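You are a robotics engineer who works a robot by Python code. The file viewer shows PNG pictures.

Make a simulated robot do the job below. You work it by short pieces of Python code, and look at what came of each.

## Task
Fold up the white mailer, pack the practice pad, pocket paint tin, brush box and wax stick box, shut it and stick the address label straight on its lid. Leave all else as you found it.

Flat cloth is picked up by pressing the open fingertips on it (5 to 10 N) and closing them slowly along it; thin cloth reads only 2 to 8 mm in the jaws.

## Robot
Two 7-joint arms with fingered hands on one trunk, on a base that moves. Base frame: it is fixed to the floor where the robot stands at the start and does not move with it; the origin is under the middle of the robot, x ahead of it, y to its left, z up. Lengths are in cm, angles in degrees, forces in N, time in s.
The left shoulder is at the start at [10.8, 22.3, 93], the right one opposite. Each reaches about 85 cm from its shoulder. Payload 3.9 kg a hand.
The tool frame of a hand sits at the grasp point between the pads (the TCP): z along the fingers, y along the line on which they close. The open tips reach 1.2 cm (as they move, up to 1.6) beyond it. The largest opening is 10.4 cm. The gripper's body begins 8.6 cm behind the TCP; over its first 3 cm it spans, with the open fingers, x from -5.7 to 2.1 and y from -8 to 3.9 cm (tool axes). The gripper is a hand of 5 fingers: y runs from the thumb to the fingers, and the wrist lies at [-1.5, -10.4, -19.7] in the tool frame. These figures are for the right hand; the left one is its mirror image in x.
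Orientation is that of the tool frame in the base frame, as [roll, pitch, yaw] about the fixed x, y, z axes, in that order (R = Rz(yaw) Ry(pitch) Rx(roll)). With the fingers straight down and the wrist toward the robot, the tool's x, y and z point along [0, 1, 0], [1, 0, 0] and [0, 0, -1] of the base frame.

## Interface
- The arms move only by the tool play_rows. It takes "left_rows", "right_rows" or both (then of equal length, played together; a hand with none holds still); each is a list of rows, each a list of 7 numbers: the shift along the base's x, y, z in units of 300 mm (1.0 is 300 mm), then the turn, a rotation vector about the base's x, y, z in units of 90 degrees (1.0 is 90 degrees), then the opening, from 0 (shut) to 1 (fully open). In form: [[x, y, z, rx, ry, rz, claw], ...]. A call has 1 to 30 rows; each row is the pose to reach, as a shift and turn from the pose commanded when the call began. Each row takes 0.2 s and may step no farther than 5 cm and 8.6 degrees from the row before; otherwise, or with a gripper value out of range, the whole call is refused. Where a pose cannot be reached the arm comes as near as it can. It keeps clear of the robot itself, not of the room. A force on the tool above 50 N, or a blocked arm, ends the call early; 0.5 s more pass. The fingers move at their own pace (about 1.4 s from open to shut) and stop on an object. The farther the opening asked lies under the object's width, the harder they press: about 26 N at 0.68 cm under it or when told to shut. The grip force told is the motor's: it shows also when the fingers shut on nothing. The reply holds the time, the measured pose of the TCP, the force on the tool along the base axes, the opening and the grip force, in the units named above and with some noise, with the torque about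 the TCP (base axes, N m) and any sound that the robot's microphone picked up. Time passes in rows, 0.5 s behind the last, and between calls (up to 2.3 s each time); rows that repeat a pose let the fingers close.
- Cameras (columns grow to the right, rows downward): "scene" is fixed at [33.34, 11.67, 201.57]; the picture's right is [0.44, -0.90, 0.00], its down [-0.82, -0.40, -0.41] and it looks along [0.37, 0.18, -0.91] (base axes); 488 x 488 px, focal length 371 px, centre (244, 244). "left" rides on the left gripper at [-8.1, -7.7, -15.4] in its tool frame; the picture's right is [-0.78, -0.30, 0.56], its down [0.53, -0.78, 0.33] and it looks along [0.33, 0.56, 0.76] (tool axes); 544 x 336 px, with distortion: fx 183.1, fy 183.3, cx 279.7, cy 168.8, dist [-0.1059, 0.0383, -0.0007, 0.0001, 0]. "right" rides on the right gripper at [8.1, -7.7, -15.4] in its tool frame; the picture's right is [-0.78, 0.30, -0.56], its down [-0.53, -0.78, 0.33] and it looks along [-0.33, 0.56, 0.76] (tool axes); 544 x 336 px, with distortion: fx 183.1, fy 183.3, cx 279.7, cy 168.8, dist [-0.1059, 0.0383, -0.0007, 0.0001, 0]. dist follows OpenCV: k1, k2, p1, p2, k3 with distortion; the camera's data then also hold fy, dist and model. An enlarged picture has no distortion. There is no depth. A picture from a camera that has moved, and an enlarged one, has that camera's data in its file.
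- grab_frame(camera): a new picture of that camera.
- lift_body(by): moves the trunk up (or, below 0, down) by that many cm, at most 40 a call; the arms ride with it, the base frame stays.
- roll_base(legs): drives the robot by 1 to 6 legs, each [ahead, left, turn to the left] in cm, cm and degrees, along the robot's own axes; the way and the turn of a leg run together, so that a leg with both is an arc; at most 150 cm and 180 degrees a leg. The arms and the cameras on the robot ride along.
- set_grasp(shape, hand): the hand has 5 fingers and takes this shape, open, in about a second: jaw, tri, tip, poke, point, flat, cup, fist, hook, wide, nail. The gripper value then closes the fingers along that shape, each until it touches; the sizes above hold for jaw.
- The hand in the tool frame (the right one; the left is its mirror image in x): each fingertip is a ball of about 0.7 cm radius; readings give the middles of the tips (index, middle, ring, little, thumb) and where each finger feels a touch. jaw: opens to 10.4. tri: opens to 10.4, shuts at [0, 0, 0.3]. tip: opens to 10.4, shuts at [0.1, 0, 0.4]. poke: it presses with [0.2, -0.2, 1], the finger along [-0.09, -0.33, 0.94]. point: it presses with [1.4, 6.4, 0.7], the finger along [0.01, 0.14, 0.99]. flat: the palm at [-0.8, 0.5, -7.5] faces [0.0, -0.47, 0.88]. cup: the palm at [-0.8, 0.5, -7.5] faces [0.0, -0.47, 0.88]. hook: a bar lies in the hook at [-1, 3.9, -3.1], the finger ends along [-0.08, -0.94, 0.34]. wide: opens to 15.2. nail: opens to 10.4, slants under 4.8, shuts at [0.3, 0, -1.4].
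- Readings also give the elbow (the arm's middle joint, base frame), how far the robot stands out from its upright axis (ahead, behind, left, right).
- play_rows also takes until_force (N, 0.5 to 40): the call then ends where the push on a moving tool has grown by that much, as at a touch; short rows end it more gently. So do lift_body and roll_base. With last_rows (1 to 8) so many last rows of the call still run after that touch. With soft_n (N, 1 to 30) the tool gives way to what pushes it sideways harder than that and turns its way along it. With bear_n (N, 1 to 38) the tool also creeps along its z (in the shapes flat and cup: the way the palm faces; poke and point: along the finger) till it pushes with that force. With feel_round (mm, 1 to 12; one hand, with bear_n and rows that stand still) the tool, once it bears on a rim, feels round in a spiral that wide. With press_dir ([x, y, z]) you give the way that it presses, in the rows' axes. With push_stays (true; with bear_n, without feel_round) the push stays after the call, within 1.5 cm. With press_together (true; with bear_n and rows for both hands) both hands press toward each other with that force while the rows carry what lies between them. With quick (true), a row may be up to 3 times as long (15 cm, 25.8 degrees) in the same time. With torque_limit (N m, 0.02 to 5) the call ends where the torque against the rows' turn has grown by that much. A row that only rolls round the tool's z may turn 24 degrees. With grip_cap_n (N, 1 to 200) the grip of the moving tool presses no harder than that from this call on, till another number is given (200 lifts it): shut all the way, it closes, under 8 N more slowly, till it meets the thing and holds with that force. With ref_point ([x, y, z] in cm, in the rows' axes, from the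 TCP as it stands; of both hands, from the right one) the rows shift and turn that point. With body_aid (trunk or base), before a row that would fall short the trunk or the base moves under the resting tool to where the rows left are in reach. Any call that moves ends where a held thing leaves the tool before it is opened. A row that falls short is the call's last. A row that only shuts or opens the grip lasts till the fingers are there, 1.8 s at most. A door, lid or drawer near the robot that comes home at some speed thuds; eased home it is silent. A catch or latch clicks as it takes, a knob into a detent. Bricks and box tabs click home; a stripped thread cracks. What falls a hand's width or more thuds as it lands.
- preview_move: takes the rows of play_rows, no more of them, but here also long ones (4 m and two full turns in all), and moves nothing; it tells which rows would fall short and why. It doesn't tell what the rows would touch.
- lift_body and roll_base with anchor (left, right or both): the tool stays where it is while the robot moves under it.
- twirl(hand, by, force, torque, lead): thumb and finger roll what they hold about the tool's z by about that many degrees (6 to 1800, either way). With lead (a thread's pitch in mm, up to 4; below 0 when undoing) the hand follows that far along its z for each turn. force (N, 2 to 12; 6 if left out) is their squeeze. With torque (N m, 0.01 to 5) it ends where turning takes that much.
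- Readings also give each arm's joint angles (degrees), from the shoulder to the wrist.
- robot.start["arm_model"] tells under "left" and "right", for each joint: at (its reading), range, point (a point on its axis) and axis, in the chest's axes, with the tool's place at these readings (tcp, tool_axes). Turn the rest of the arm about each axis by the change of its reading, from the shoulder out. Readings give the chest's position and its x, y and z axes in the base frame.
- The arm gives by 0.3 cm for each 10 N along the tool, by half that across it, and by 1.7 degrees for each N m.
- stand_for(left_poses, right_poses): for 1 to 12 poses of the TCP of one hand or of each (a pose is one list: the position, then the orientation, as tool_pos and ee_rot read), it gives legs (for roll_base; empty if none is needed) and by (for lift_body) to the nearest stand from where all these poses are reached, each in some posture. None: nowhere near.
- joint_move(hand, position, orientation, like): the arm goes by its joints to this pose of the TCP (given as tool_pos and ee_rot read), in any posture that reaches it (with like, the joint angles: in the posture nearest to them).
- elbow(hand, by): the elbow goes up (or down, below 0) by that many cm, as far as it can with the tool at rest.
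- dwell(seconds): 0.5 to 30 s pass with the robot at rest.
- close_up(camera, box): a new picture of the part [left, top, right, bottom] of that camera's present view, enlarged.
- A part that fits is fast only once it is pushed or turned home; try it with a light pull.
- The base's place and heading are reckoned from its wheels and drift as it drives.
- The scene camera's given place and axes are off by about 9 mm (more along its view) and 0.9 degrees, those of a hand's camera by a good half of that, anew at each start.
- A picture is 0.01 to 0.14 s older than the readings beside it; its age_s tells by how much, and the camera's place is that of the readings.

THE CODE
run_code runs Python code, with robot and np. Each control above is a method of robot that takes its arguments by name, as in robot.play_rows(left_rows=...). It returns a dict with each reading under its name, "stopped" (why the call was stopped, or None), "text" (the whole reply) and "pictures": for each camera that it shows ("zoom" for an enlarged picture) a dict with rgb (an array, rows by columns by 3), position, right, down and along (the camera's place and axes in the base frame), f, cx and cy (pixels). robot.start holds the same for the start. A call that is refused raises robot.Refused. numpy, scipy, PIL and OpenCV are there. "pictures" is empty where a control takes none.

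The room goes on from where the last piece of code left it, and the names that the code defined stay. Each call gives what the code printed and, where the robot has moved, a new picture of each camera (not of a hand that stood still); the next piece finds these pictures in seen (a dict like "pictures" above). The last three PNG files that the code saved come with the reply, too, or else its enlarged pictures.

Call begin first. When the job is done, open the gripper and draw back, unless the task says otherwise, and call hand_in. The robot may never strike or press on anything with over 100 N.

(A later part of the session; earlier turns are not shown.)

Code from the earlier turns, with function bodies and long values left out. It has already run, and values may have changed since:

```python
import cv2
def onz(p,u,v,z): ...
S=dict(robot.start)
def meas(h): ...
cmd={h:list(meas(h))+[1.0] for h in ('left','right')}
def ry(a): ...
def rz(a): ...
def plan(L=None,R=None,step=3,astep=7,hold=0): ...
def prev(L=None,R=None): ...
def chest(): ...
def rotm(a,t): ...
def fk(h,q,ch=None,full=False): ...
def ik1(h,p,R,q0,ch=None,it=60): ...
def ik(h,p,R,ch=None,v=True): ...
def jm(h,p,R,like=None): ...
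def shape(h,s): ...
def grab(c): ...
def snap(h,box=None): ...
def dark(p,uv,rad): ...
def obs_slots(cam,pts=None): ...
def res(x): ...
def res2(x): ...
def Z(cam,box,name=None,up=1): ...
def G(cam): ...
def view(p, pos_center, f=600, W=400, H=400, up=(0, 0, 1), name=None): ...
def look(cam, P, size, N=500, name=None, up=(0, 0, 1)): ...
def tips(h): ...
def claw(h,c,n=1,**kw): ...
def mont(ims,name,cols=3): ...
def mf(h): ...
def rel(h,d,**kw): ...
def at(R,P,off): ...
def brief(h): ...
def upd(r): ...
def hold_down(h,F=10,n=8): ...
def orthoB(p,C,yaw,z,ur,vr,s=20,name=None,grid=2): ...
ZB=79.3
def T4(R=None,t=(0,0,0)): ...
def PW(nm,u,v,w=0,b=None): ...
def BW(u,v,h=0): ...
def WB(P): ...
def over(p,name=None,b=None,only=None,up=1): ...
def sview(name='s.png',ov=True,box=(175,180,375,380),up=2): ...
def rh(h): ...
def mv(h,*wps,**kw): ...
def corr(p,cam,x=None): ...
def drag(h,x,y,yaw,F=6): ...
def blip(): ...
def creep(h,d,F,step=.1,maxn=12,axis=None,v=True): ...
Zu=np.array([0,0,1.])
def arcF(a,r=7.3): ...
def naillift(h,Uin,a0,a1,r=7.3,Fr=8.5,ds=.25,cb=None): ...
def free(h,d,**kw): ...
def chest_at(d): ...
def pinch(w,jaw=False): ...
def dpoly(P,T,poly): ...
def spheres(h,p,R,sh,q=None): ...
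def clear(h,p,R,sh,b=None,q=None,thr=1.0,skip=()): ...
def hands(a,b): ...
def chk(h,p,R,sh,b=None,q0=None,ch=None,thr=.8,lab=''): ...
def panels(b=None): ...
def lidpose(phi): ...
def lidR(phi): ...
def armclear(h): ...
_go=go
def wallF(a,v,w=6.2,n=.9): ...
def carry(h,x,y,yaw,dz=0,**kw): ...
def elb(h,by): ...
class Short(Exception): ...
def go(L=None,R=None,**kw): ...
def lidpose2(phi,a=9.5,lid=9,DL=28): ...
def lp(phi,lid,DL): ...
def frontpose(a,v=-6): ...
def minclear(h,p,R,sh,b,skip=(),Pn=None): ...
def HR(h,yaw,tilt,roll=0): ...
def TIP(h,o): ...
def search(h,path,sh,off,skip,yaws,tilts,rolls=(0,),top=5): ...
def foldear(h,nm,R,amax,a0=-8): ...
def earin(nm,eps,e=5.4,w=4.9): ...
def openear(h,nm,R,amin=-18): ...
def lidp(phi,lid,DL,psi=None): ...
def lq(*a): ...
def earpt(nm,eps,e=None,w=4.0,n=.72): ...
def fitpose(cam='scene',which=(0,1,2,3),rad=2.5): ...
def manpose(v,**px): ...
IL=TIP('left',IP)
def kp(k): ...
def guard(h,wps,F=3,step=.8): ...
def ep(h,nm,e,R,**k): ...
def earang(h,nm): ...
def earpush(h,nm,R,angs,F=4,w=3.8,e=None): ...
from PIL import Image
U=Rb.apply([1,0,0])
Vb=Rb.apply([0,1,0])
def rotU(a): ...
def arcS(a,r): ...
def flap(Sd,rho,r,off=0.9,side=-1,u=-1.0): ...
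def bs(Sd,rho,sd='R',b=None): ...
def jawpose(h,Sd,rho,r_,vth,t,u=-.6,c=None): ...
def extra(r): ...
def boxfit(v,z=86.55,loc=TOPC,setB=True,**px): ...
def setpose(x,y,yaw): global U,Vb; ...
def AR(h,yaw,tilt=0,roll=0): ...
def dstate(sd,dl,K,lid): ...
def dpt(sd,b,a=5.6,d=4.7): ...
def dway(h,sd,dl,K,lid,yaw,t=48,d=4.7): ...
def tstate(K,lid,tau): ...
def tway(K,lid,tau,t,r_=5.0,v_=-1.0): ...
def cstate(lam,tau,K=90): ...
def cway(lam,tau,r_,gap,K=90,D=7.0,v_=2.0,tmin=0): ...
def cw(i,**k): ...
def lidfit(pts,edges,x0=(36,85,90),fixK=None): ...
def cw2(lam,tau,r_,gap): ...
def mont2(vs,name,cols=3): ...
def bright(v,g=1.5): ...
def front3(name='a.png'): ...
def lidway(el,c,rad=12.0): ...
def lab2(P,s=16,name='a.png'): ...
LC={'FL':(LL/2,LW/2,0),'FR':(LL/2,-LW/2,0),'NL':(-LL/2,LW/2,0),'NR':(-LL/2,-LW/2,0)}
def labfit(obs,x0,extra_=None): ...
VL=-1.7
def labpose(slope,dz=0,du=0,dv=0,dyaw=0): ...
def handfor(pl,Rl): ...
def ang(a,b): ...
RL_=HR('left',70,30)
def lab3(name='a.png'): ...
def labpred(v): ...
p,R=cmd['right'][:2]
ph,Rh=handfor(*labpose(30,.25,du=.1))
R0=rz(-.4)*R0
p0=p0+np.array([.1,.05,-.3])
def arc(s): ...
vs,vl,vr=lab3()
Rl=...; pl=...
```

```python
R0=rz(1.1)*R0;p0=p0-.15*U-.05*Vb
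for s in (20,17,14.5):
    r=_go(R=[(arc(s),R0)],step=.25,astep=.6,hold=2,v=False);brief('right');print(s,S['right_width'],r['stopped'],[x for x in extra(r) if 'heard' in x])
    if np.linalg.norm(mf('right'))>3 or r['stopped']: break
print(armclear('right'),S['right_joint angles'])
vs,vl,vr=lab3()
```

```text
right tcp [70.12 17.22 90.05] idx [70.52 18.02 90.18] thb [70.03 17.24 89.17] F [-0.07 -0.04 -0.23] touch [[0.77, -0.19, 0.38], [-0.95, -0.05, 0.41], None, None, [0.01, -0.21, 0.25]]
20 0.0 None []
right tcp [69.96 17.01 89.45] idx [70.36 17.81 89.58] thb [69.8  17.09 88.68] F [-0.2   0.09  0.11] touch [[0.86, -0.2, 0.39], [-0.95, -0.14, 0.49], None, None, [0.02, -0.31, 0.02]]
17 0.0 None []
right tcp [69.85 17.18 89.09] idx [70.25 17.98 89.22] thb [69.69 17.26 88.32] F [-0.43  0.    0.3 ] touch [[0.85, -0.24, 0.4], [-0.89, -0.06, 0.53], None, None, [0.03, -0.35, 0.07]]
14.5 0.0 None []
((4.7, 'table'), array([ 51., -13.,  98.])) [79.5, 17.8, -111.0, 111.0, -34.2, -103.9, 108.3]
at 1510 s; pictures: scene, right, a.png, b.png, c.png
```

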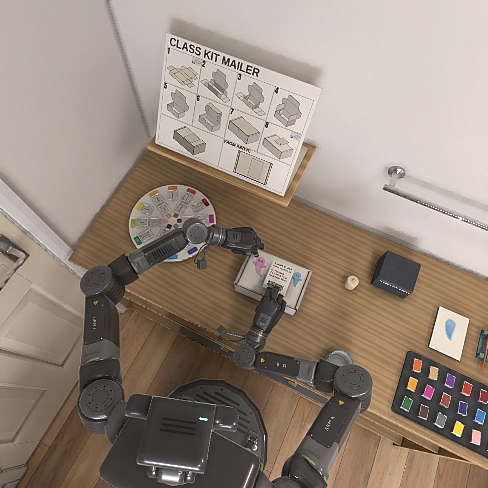

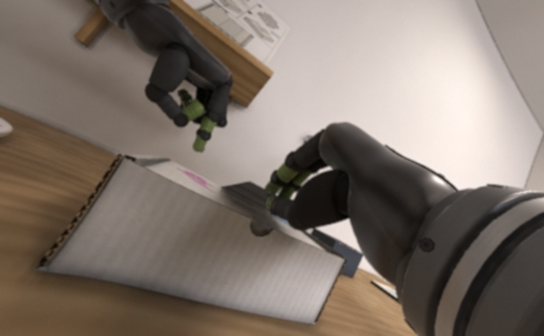

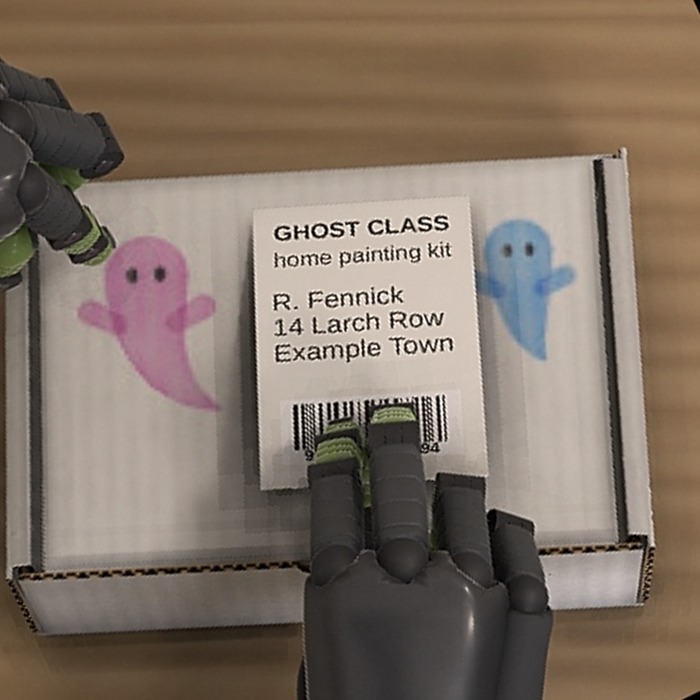

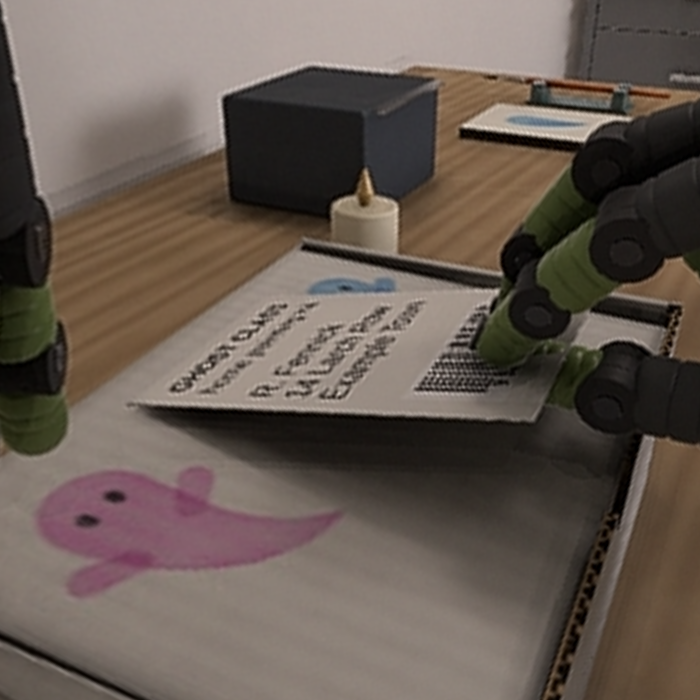

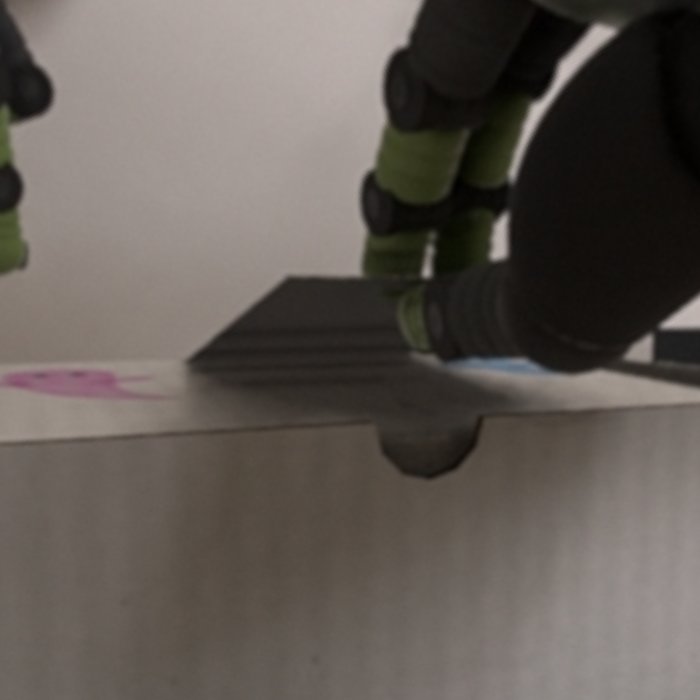

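```python
r=go(L=[(at(RL_,BW(3.7,2,10.3),IL),RL_),(at(RL_,BW(3.7,VL+.1,9.6),IL),RL_)],step=1.2,hold=2,v=False);brief('left')
print(WB(tips('left')[0]).round(2),hands((*meas('left'),'poke'),(*meas('right'),pinch(0))))
f=creep('left',[0,0,-1],1.5,step=.15,maxn=12)
print(WB(tips('left')[0]).round(2));brief('right')
vs,vl,vr=lab3()
```

```text
left tcp [78.18 17.74 89.18] idx [78.   17.39 88.91] thb [76.73 19.73 92.45] F [-0.02 -0.24 -0.07] touch None
[ 3.52 -1.6   9.61] (5.8, 'ti', 'I')
left tcp [78.25 17.83 87.87] idx [78.06 17.53 87.67] thb [76.8  19.83 91.14] F [-0.11 -0.44  3.57] touch [[-0.39, 0.09, 0.95], None, None, None, None]
[ 3.59 -1.47  8.37]
right tcp [69.84 17.13 89.07] idx [70.25 18.   89.29] thb [69.68 17.21 88.3 ] F [ 0.05 -0.33 -0.85] touch [[0.74, -0.13, 0.41], [-0.88, -0.14, 0.5], None, None, [0.0, -0.27, 0.15]]
at 1521 s; pictures: scene, left, a.png, b.png, c.png
```

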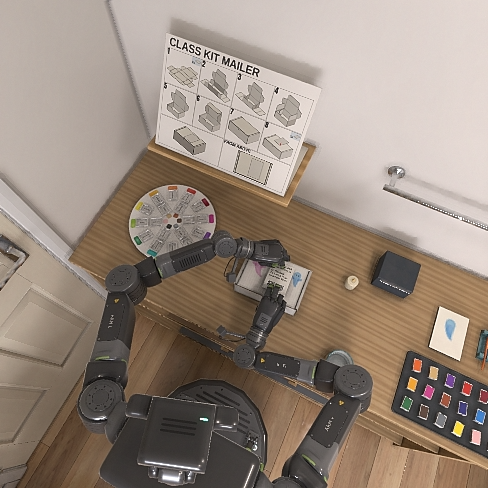

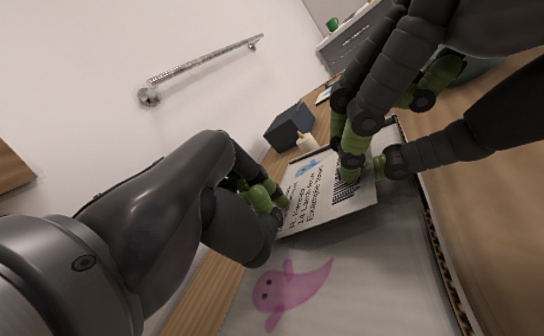

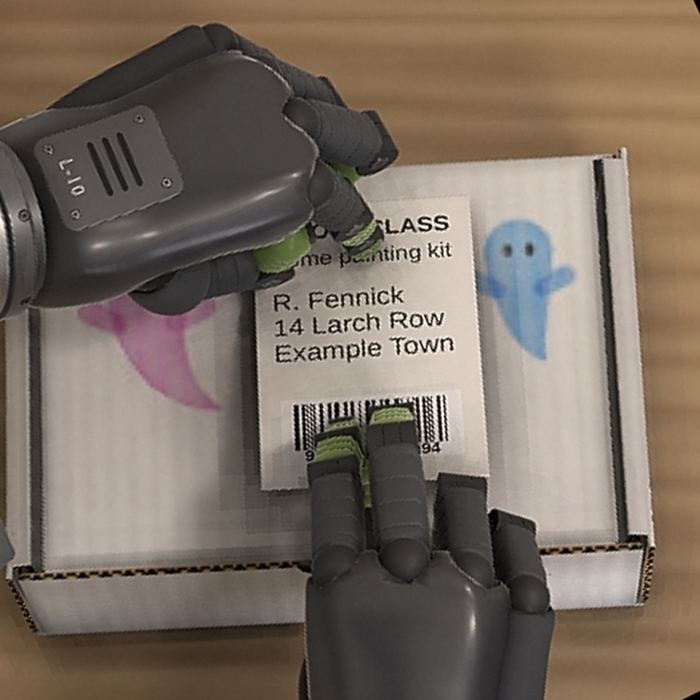

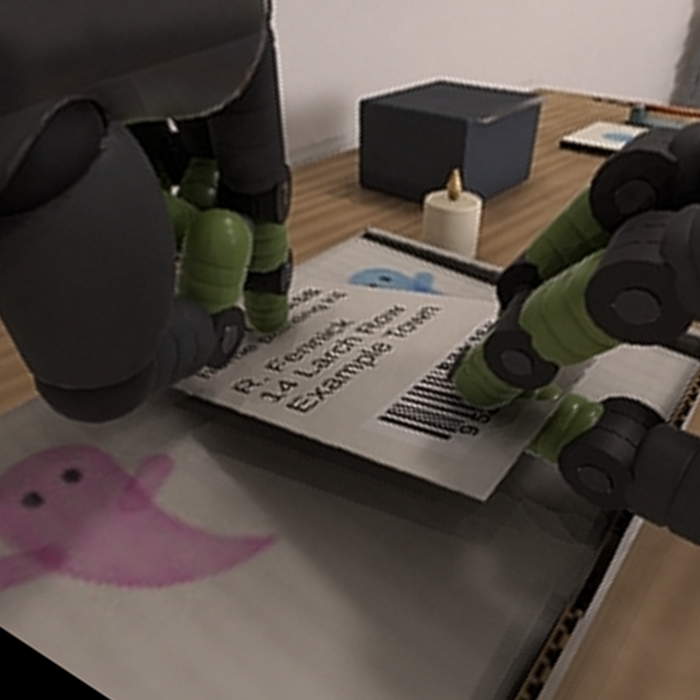

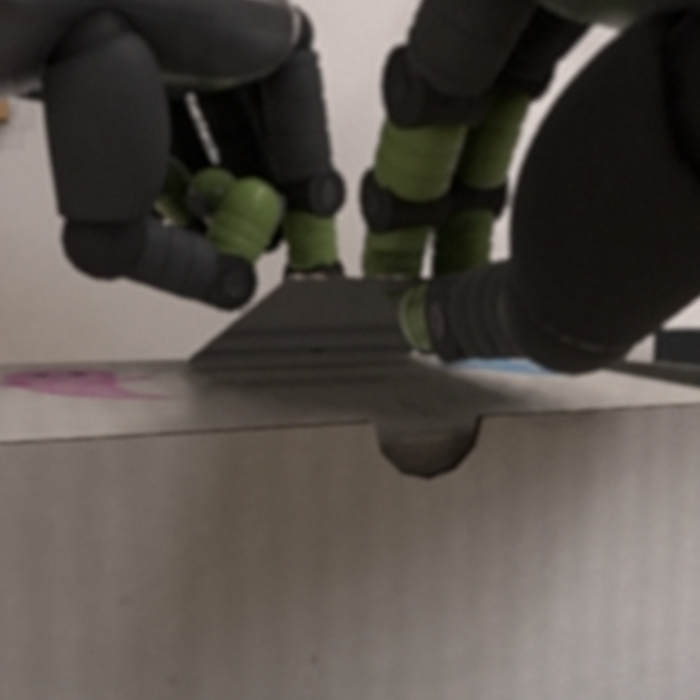

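```python
r=hold_down('left',4,n=4);print([x for x in extra(r)])
r=_go(R=[(None,None,.1)],hold=3,v=False);brief('right');brief('left');print(r['stopped'],[x for x in extra(r) if 'heard' in x or 'pressing' in x])
for i in range(4):
    r=_go(R=[(cmd['right'][0]-.6*U,None,None)],step=.2,hold=1,v=False);brief('right');brief('left');print(r['stopped'],[x for x in extra(r) if 'heard' in x or 'pressing' in x])
vs,vl,vr=lab3()
```

```text
None
left tcp [78.27 17.82 87.86] idx [78.23 17.43 87.67] thb [76.83 19.82 91.13] F [ 0.27 -0.18  3.88] touch [[-0.38, 0.28, 0.99], None, None, None, None]
[]
right tcp [69.89 17.14 89.05] idx [70.59 17.98 89.8 ] thb [69.55 17.13 87.85] F [-0.21  0.19 -0.87] touch [None, None, None, None, [-0.01, -0.47, -0.03]]
left tcp [78.38 17.89 87.93] idx [77.93 18.19 87.74] thb [76.94 19.89 91.2 ] F [ 1.1  -1.17  4.68] touch [[-0.6, -0.4, 0.77], None, None, None, None]
None []
right tcp [69.36 16.97 89.07] idx [70.06 17.81 89.82] thb [69.03 17.04 87.77] F [-0.5  0.8 -0.6] touch [None, None, None, None, [-0.09, -0.58, 0.11]]
left tcp [78.4  17.87 87.91] idx [77.89 18.39 87.65] thb [76.96 19.87 91.18] F [ 0.6 -1.8  3.9] touch [[-0.65, -0.58, 0.83], None, None, None, None]
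None []
right tcp [68.65 17.15 89.06] idx [69.35 17.99 89.81] thb [68.32 17.22 87.69] F [ 0.4 -0.5 -0.1] touch [None, None, None, None, [0.02, -0.72, 0.08]]
left tcp [78.35 17.79 87.91] idx [77.79 18.18 87.57] thb [76.9  19.79 91.18] F [ 0.9 -0.9  4.5] touch [[-0.82, -0.65, 0.77], None, None, None, None]
None []
right tcp [68.   17.26 89.14] idx [68.7  18.1  89.89] thb [67.62 17.36 87.95] F [-0.6 -0.5 -0.4] touch [None, None, None, None, [0.08, -0.73, 0.59]]
left tcp [78.24 18.01 87.81] idx [77.59 18.52 87.42] thb [76.8  20.01 91.08] F [-1.   0.   2.4] touch [[-0.66, -0.56, 0.78], None, None, None, None]
None []
right tcp [67.41 17.12 89.06] idx [68.3  17.93 89.96] thb [67.14 17.19 87.73] F [ 0.2 -0.2  0.4] touch None
left tcp [78.31 17.86 87.4 ] idx [78.   17.59 87.17] thb [76.87 19.85 90.68] F [-0.7 -0.5  0.5] touch [[-0.12, -0.3, 0.86], None, None, None, None]
None []
at 1530 s; pictures: scene, right, left, a.png, b.png, c.png
```

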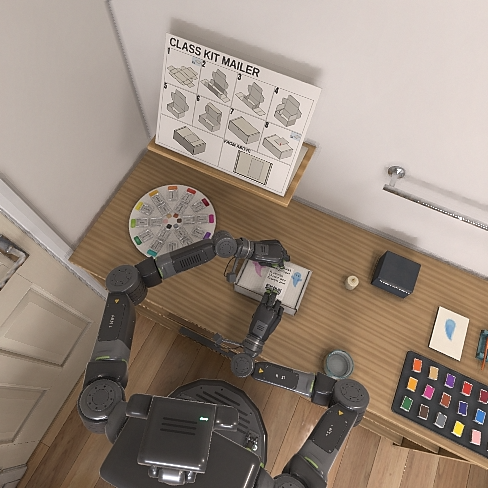

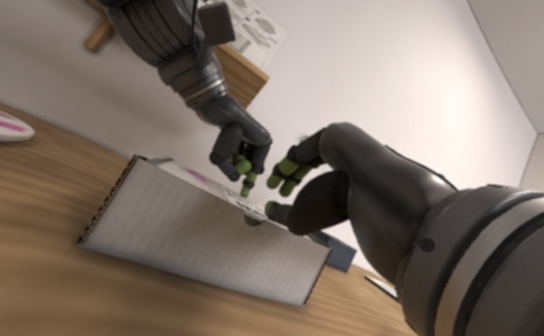

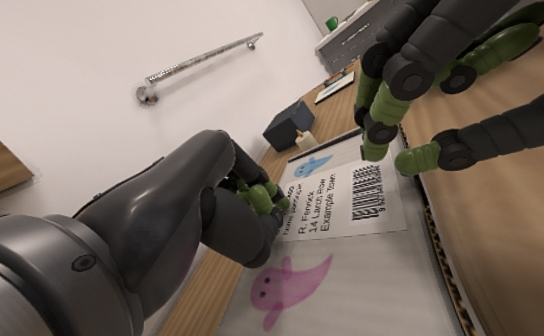

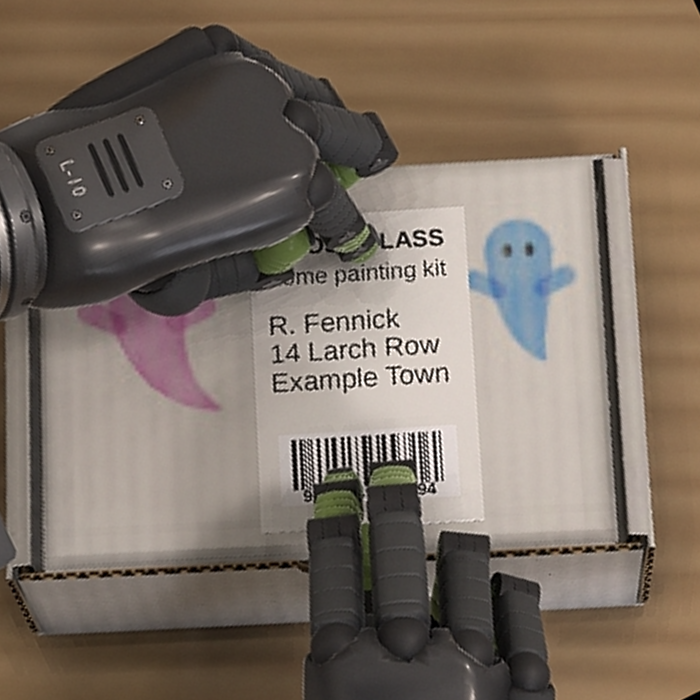

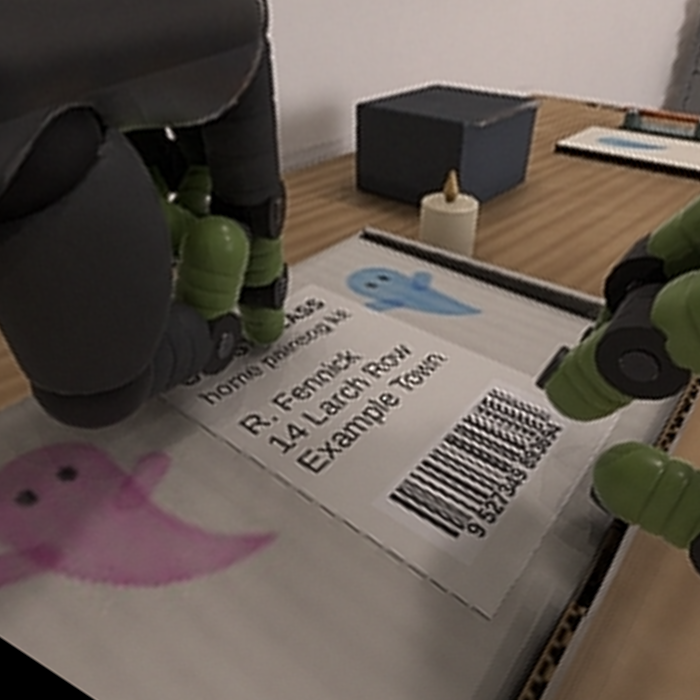

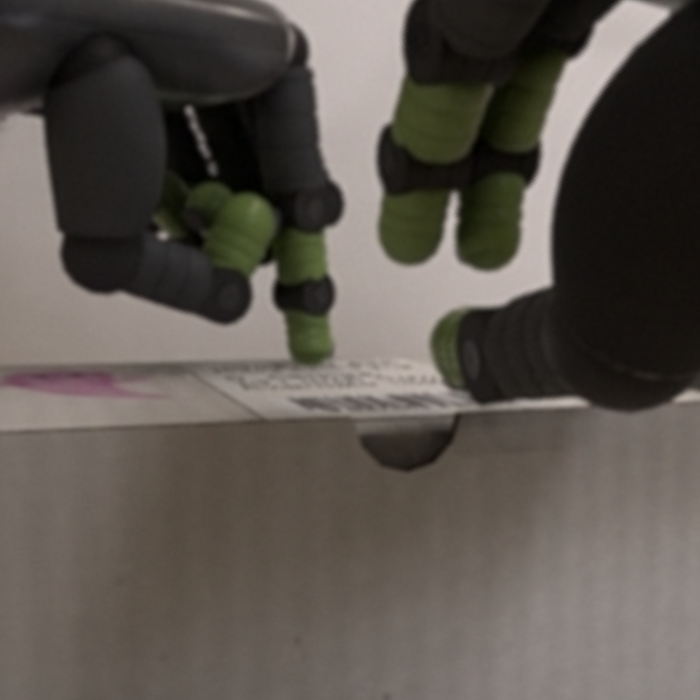

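```python
p,R,_=cmd['right']
r=_go(R=[(p+[-1.5,0,1],R),(p+[-3,-2,6],R)],step=1.2,hold=1,v=False);brief('right');brief('left')
vs=look('scene',BW(0,-1,7),24,900,'a.png',up=(1,0,0))
```

```text
right tcp [64.4  15.19 95.01] idx [65.29 16.   95.91] thb [64.13 15.26 93.68] F [-0.5 -0.2 -0.5] touch None
left tcp [78.42 17.86 87.26] idx [78.38 17.51 87.05] thb [76.97 19.86 90.52] F [-1.9  1.   3.8] touch [[-0.18, 0.02, 0.81], None, None, None, None]
at 1532 s; pictures: scene, right, a.png
```

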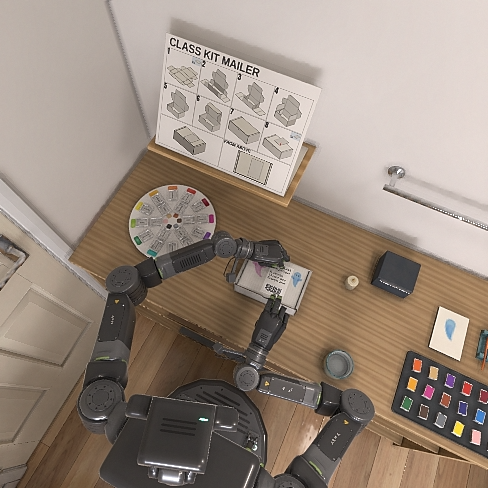

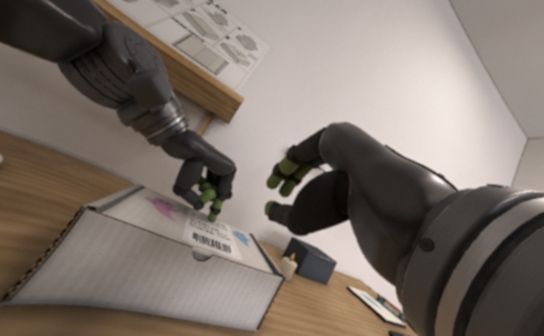

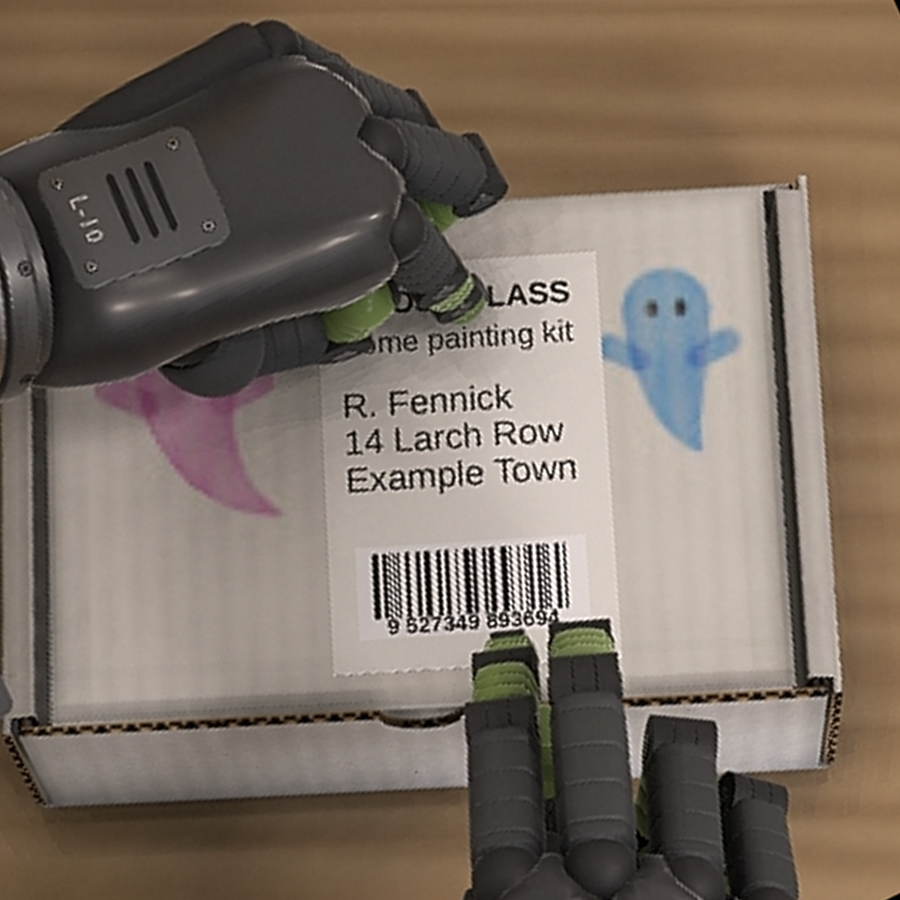

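```python
def zl(u): return 86.1+(u+6.85)/13.9*.35
def onlid(v,px):
    P=onz(v,*px,86.3)
    return WB(onz(v,*px,zl(WB(P)[0])))
A=[onlid(vs,px) for px in ((595,251),(620,640),(320,370),(334,675))];print(np.round(A,2),ang(A[1],A[0]),ang(A[3],A[2]))
A=[onlid(vs,px) for px in ((764,187),(793,672),(49,400),(51,708))];print(np.round(A,2),ang(A[1],A[0]),ang(A[3],A[2]))
p,R,_=cmd['right']
wr=[(np.array([66,2,99.]),AR('right',0,55)),(np.array([70,-8,101.]),AR('right',0,50))]
q=None
for p_,R_ in wr: q=chk('right',p_,R_,pinch(1),thr=2,q0=q)
r=_go(R=wr,step=2,hold=1,v=False);brief('right');print(r['stopped'],armclear('right'),S['right_joint angles']);brief('left')
for u,v in ((4,1.2),(4,-4.2),(-.3,-1.5),(-4.6,1.2),(-4.6,-4.2)):
    for yaw,t in ((50,20),):
        R_=HR('left',yaw,t);chk('left',at(R_,BW(u,v,7.7),IL),R_,'poke',thr=1.0)
```

```text
[[ 5.44 -5.12  7.11]
 [-5.47 -5.27  6.83]
 [ 2.45  2.41  7.03]
 [-6.04  2.28  6.82]] 0.8074254591238756 0.9155812336130846
[[ 7.03 -9.77  7.15]
 [-6.57 -9.75  6.81]
 [ 2.    9.74  7.02]
 [-6.56  9.76  6.81]] -0.10239712598993009 -0.16413402485999853
 right [66.  2. 99.] [ 61  51 -68 142 -20 -84  78] err 0.0 m 2 []
 right [ 70.  -8. 101.] [ 64  70 -59 135  -1 -62  80] err 0.0 m 9 []
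right tcp [ 70.03  -7.85 100.86] idx [ 71.11  -6.99 101.47] thb [69.44 -7.85 99.63] F [ 0.3 -0.2  1.4] touch None
None ((16.8, 'cup'), array([ 32., -35., 104.])) [73.6, 71.4, -69.9, 135.2, -1.7, -62.7, 84.5]
left tcp [78.39 17.79 87.32] idx [78.3  17.6  87.02] thb [76.94 19.78 90.59] F [-0.7  0.3  4. ] touch [[-0.15, -0.21, 0.72], None, None, None, None]
 left [78.3 20.5 87.3] [ 89  34 -89  87  75 -30  10] err 0.0 m 57 [(-0.0, 'I', 'lid')]
 left [78.5 15.1 87.3] [ 90  26 -90  84  68 -30  19] err 0.0 m 49 [(-0.0, 'I', 'lid')]
 left [74.1 17.6 87.3] [ 88  34 -89  97  60 -33  27] err 0.0 m 47 [(0.1, 'I', 'lid')]
 left [69.7 20.2 87.3] [ 86  42 -87 108  54 -36  32] err 0.0 m 36 [(0.1, 'I', 'lid')]
 left [69.9 14.8 87.3] [ 84  33 -85 105  48 -40  38] err 0.0 m 39 [(0.1, 'I', 'lid')]
at 1536 s; pictures: scene, right
```

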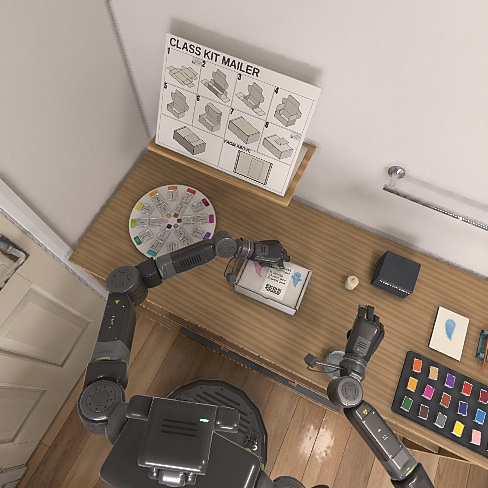

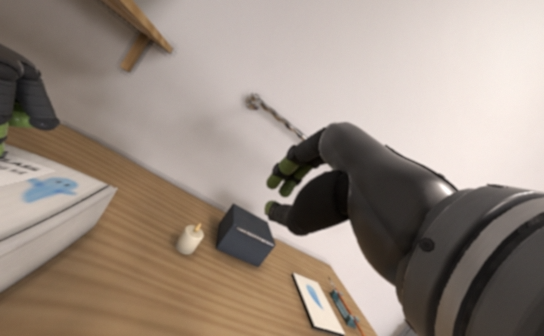

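```python
free('left',[0,0,1.5],step=.4);brief('left')
RP=HR('left',50,20)
def press(u,v,F=8):
    h=zl(u)-ZB+.7
    go(L=[(at(RP,BW(u,v,h+1.2),IL),RP)],step=1.5,hold=1,v=False)
    go(L=[(at(RP,BW(u,v,h+.1),IL),RP)],step=.4,hold=1,v=False)
    r=_go(L=[(None,)],hold=8,bear_n=F,press_dir=[0,0,-1],v=False)
    print((u,v),WB(tips('left')[0]).round(2),mf('left'),r['stopped'],[x for x in extra(r) if 'heard' in x])
    free('left',[0,0,1.6],step=.5)
press(-.3,-1.45)
vs=look('scene',BW(0,-1,7),24,700,'a.png',up=(1,0,0))
```

```text
left tcp [78.29 17.84 88.65] idx [78.19 17.56 88.39] thb [76.84 19.83 91.92] F [ 0.15 -0.03  0.17] touch None
(-0.3, -1.45) [-0.44 -1.52  7.74] [0.04 0.51 7.07] None []
at 1544 s; pictures: scene, left, a.png
```

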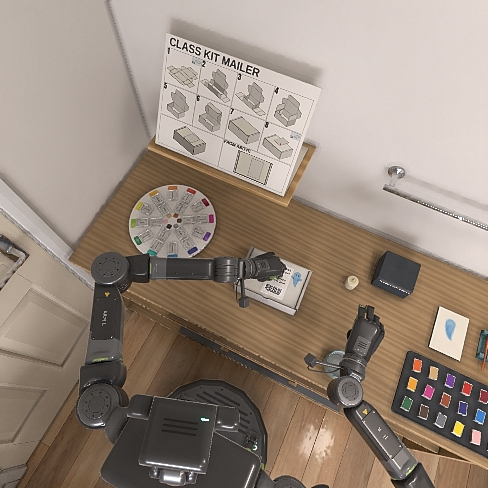

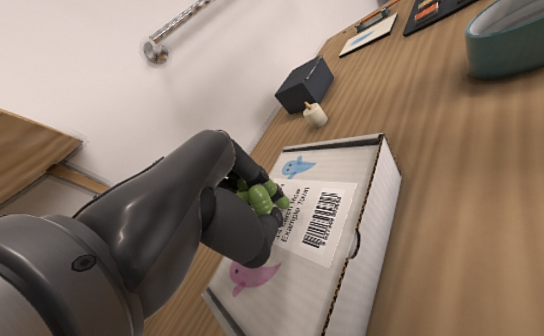

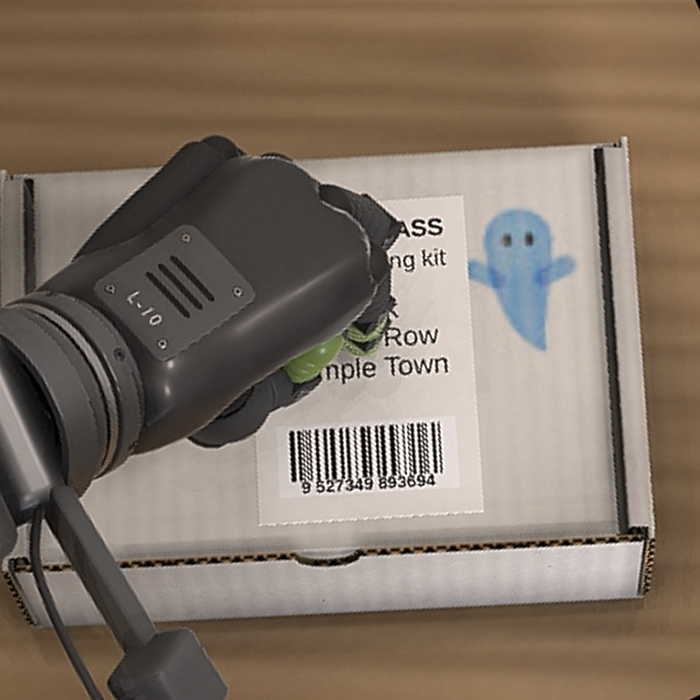

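```python
for u,v in ((4.2,-1.4),(4.3,1.3),(1.3,1.25),(-1.8,1.2),(-4.9,1.15),(-4.9,-1.5),(-4.9,-4.15),(-1.8,-4.1),(1.3,-4.05),(4.3,-4.0),(2,-1.4),(-2.6,-1.5)):
    press(u,v)
vs=look('scene',BW(0,-1,7),24,700,'a.png',up=(1,0,0))
```

```text
(4.2, -1.4) [ 3.99 -1.31  8.01] [-0.85  0.87  6.86] None []
(4.3, 1.3) [4.16 1.53 7.84] [0.3  0.78 6.43] None []
(1.3, 1.25) [1.18 1.19 7.84] [-0.36  1.15  6.8 ] None []
(-1.8, 1.2) [-2.05  1.48  7.62] [-0.91  0.98  6.95] None []
(-4.9, 1.15) [-5.13  1.26  7.5 ] [-0.3   0.8   6.62] None []
(-4.9, -1.5) [-5.22 -1.52  7.71] [-1.34  0.31  6.56] None []
(-4.9, -4.15) [-4.81 -4.19  7.58] [-0.54  1.15  7.28] None []
(-1.8, -4.1) [-1.92 -3.93  7.6 ] [-0.59  2.01  7.54] None []
(1.3, -4.05) [ 1.15 -4.05  7.75] [-1.14  1.44  7.03] None []
(4.3, -4.0) [ 4.43 -4.1   7.96] [-1.29  0.6   6.7 ] None []
(2, -1.4) [ 1.93 -1.46  7.86] [-1.23  1.51  6.96] None []
(-2.6, -1.5) [-2.62 -1.71  7.59] [0.27 0.32 6.81] None []
at 1610 s; pictures: scene, left, a.png
```

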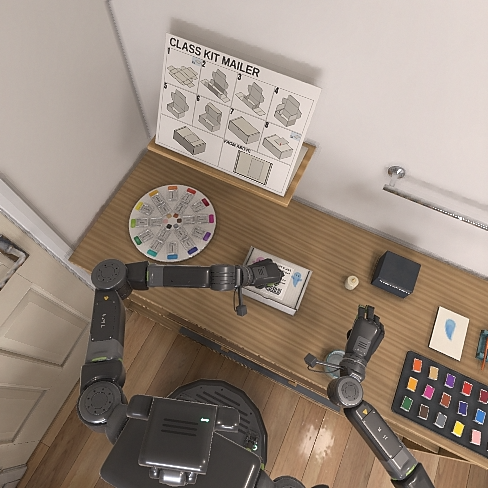

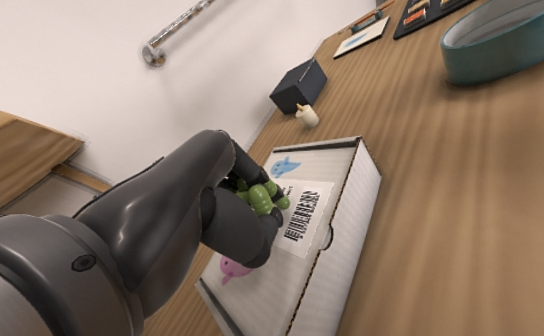

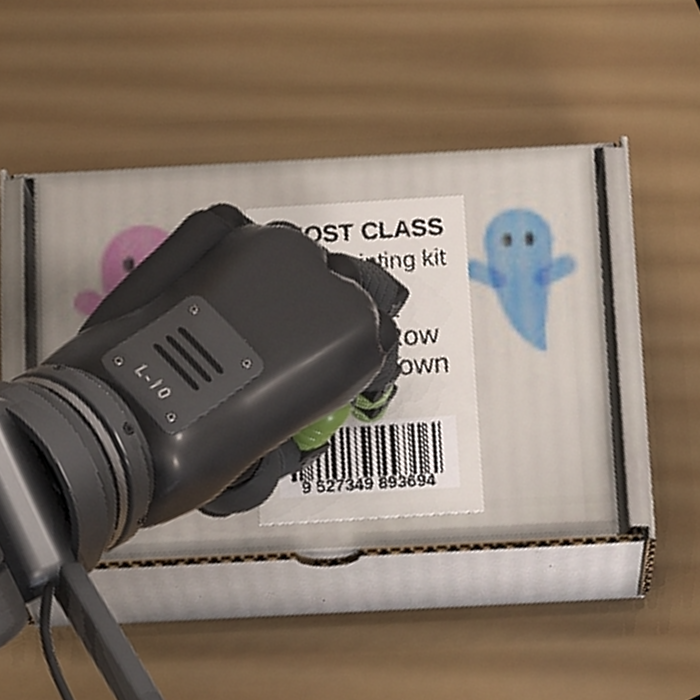

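```python
vb=look('scene',BW(0,-1,7),24,700,up=(1,0,0))
h=zl(-.6)-ZB+.7
go(L=[(at(RP,BW(-.6,-1.45,h+1.0),IL),RP)],step=1.5,hold=1,v=False)
go(L=[(at(RP,BW(-.6,-1.45,h+.15),IL),RP)],step=.4,hold=1,v=False)
r=_go(L=[(None,)],hold=6,bear_n=2,press_dir=[0,0,-1],v=False);brief('left')
r=_go(L=[(cmd['left'][0]+.6*U,None,None)],step=.08,hold=2,bear_n=2,press_dir=[0,0,-1],v=False);brief('left')
free('left',[0,0,1.6],step=.5)
va=look('scene',BW(0,-1,7),24,700,up=(1,0,0))
Image.fromarray(np.hstack([np.asarray(x['rgb']).astype(np.uint8) for x in (vb,va)])).save('a.png')
def shift(a,b,box):
    g=lambda v:cv2.cvtColor(np.asarray(v['rgb']).astype(np.uint8),cv2.COLOR_RGB2GRAY).astype(np.float32)[box[1]:box[3],box[0]:box[2]]
    return np.round(cv2.phaseCorrelate(g(a),g(b),cv2.createHanningWindow((box[2]-box[0],box[3]-box[1]),cv2.CV_32F))[0],1)
print('label',shift(vb,va,(330,430,480,510)),'ghost',shift(vb,va,(475,190,600,370)))
```

```text
left tcp [73.98 17.66 87.19] idx [73.93 17.35 86.94] thb [72.34 18.64 90.81] F [-0.1  -0.07  1.3 ] touch [[-0.41, 0.3, 1.1], None, None, None, None]
left tcp [74.48 17.82 87.18] idx [74.43 17.51 86.93] thb [72.85 18.79 90.81] F [-0.72  0.64  1.86] touch [[-0.39, 0.26, 1.11], None, None, None, None]
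label [ 0. -0.] ghost [0.5 0. ]
at 1617 s; pictures: scene, left, a.png
```

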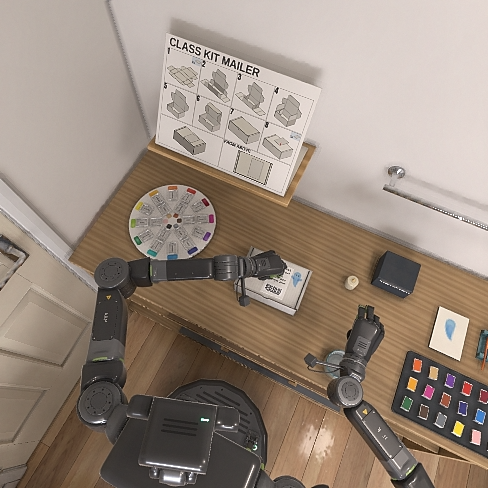

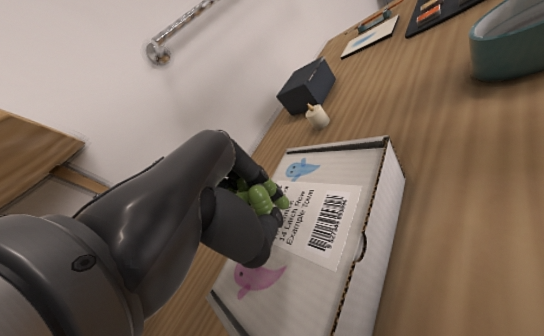

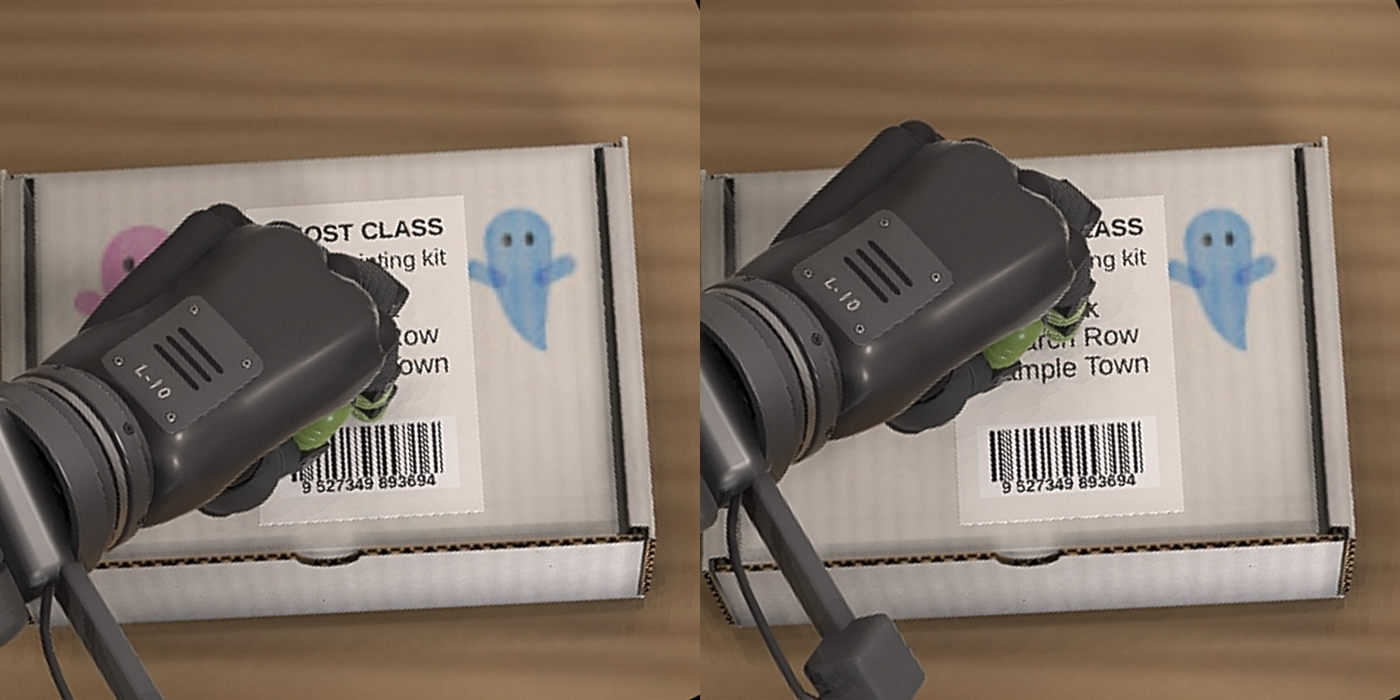

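```python
press(-.3,-1.45,F=12)
def stroke(u0,u1,v,F=6):
    h=zl(u0)-ZB+.7
    go(L=[(at(RP,BW(u0,v,h+1.2),IL),RP)],step=1.5,hold=1,v=False)
    go(L=[(at(RP,BW(u0,v,h+.1),IL),RP)],step=.4,hold=1,v=False)
    _go(L=[(None,)],hold=5,bear_n=F,press_dir=[0,0,-1],v=False)
    r=_go(L=[(cmd['left'][0]+(u1-u0)*U+(zl(u1)-zl(u0))*Zu,None,None)],step=.4,hold=2,bear_n=F,press_dir=[0,0,-1],v=False)
    print(v,WB(tips('left')[0]).round(2),mf('left'),r['stopped'],[x for x in extra(r) if 'heard' in x])
    free('left',[0,0,1.6],step=.5)
stroke(-.3,3.5,-1.45)
va=look('scene',BW(0,-1,7),24,700,'a.png',up=(1,0,0))
print('label',shift(vb,va,(330,430,480,510)),'ghost',shift(vb,va,(490,190,600,370)))
```

```text
(-0.3, -1.45) [-0.38 -1.25  7.64] [-0.23  1.31 10.57] None []
-1.45 [ 3.26 -1.72  7.79] [-2.38 -0.65  6.28] None []
label [ 0.  -0.7] ghost [ 0.1 -0.5]
at 1631 s; pictures: scene, left, a.png
```

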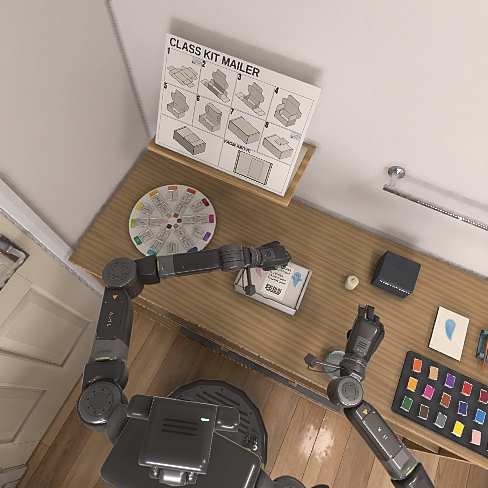

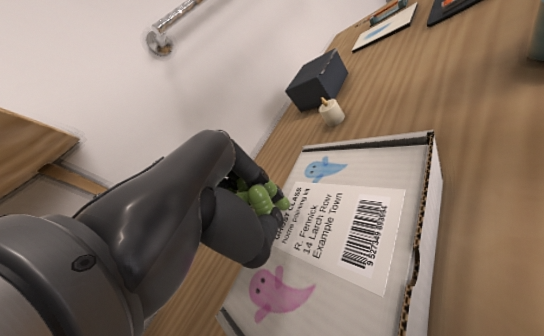

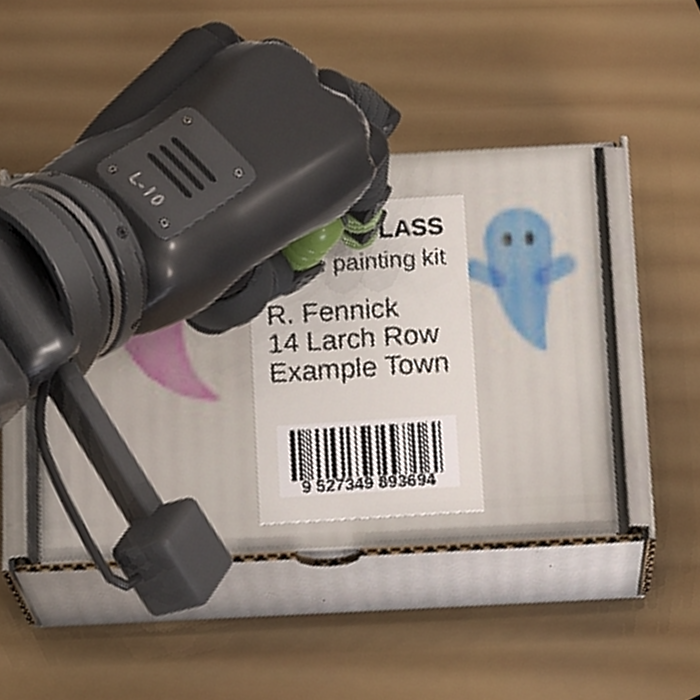

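```python
stroke(4.4,-4.9,1.2)
stroke(-4.9,4.4,-4.05)
stroke(4.4,-4.9,-1.45)
wl=[(at(RP,BW(-3,2,13),IL),RP),(at(HR('left',50,30),BW(-4,20,16),IL),HR('left',50,30))]
for p_,R_ in wl: chk('left',p_,R_,'poke',thr=2)
r=_go(L=wl,step=2,hold=1,v=False);brief('left');print(r['stopped'],armclear('left'))
v1=look('scene',BW(0,0,7),28,900,'a.png',up=(1,0,0))
v2=look('left',BW(0,0,5),28,700);v3_=look('right',BW(0,0,5),28,700)
Image.fromarray(np.hstack([np.asarray(x['rgb']).astype(np.uint8) for x in (v2,v3_)])).save('b.png')
```

```text
1.2 [-4.99  1.1   7.59] [1.04 0.7  6.41] None []
-4.05 [ 4.3  -4.05  7.83] [-1.97 -0.72  5.47] None []
-1.45 [-5.01 -1.58  7.57] [1.03 1.37 5.98] None []
 left [71.3 21.  92.6] [ 81  41 -71 106  64 -47  20] err 0.0 m 38 []
 left [69.6 39.  95.6] [ 74  71 -64 108 106 -32 -24] err 0.0 m 36 []
left tcp [69.74 39.08 95.52] idx [69.64 38.89 95.22] thb [67.71 40.48 98.79] F [0.6 0.  0. ] touch None
None ((21.6, 'table'), array([ 33.,  70., 104.]))
at 1666 s; pictures: scene, left, a.png, b.png
```

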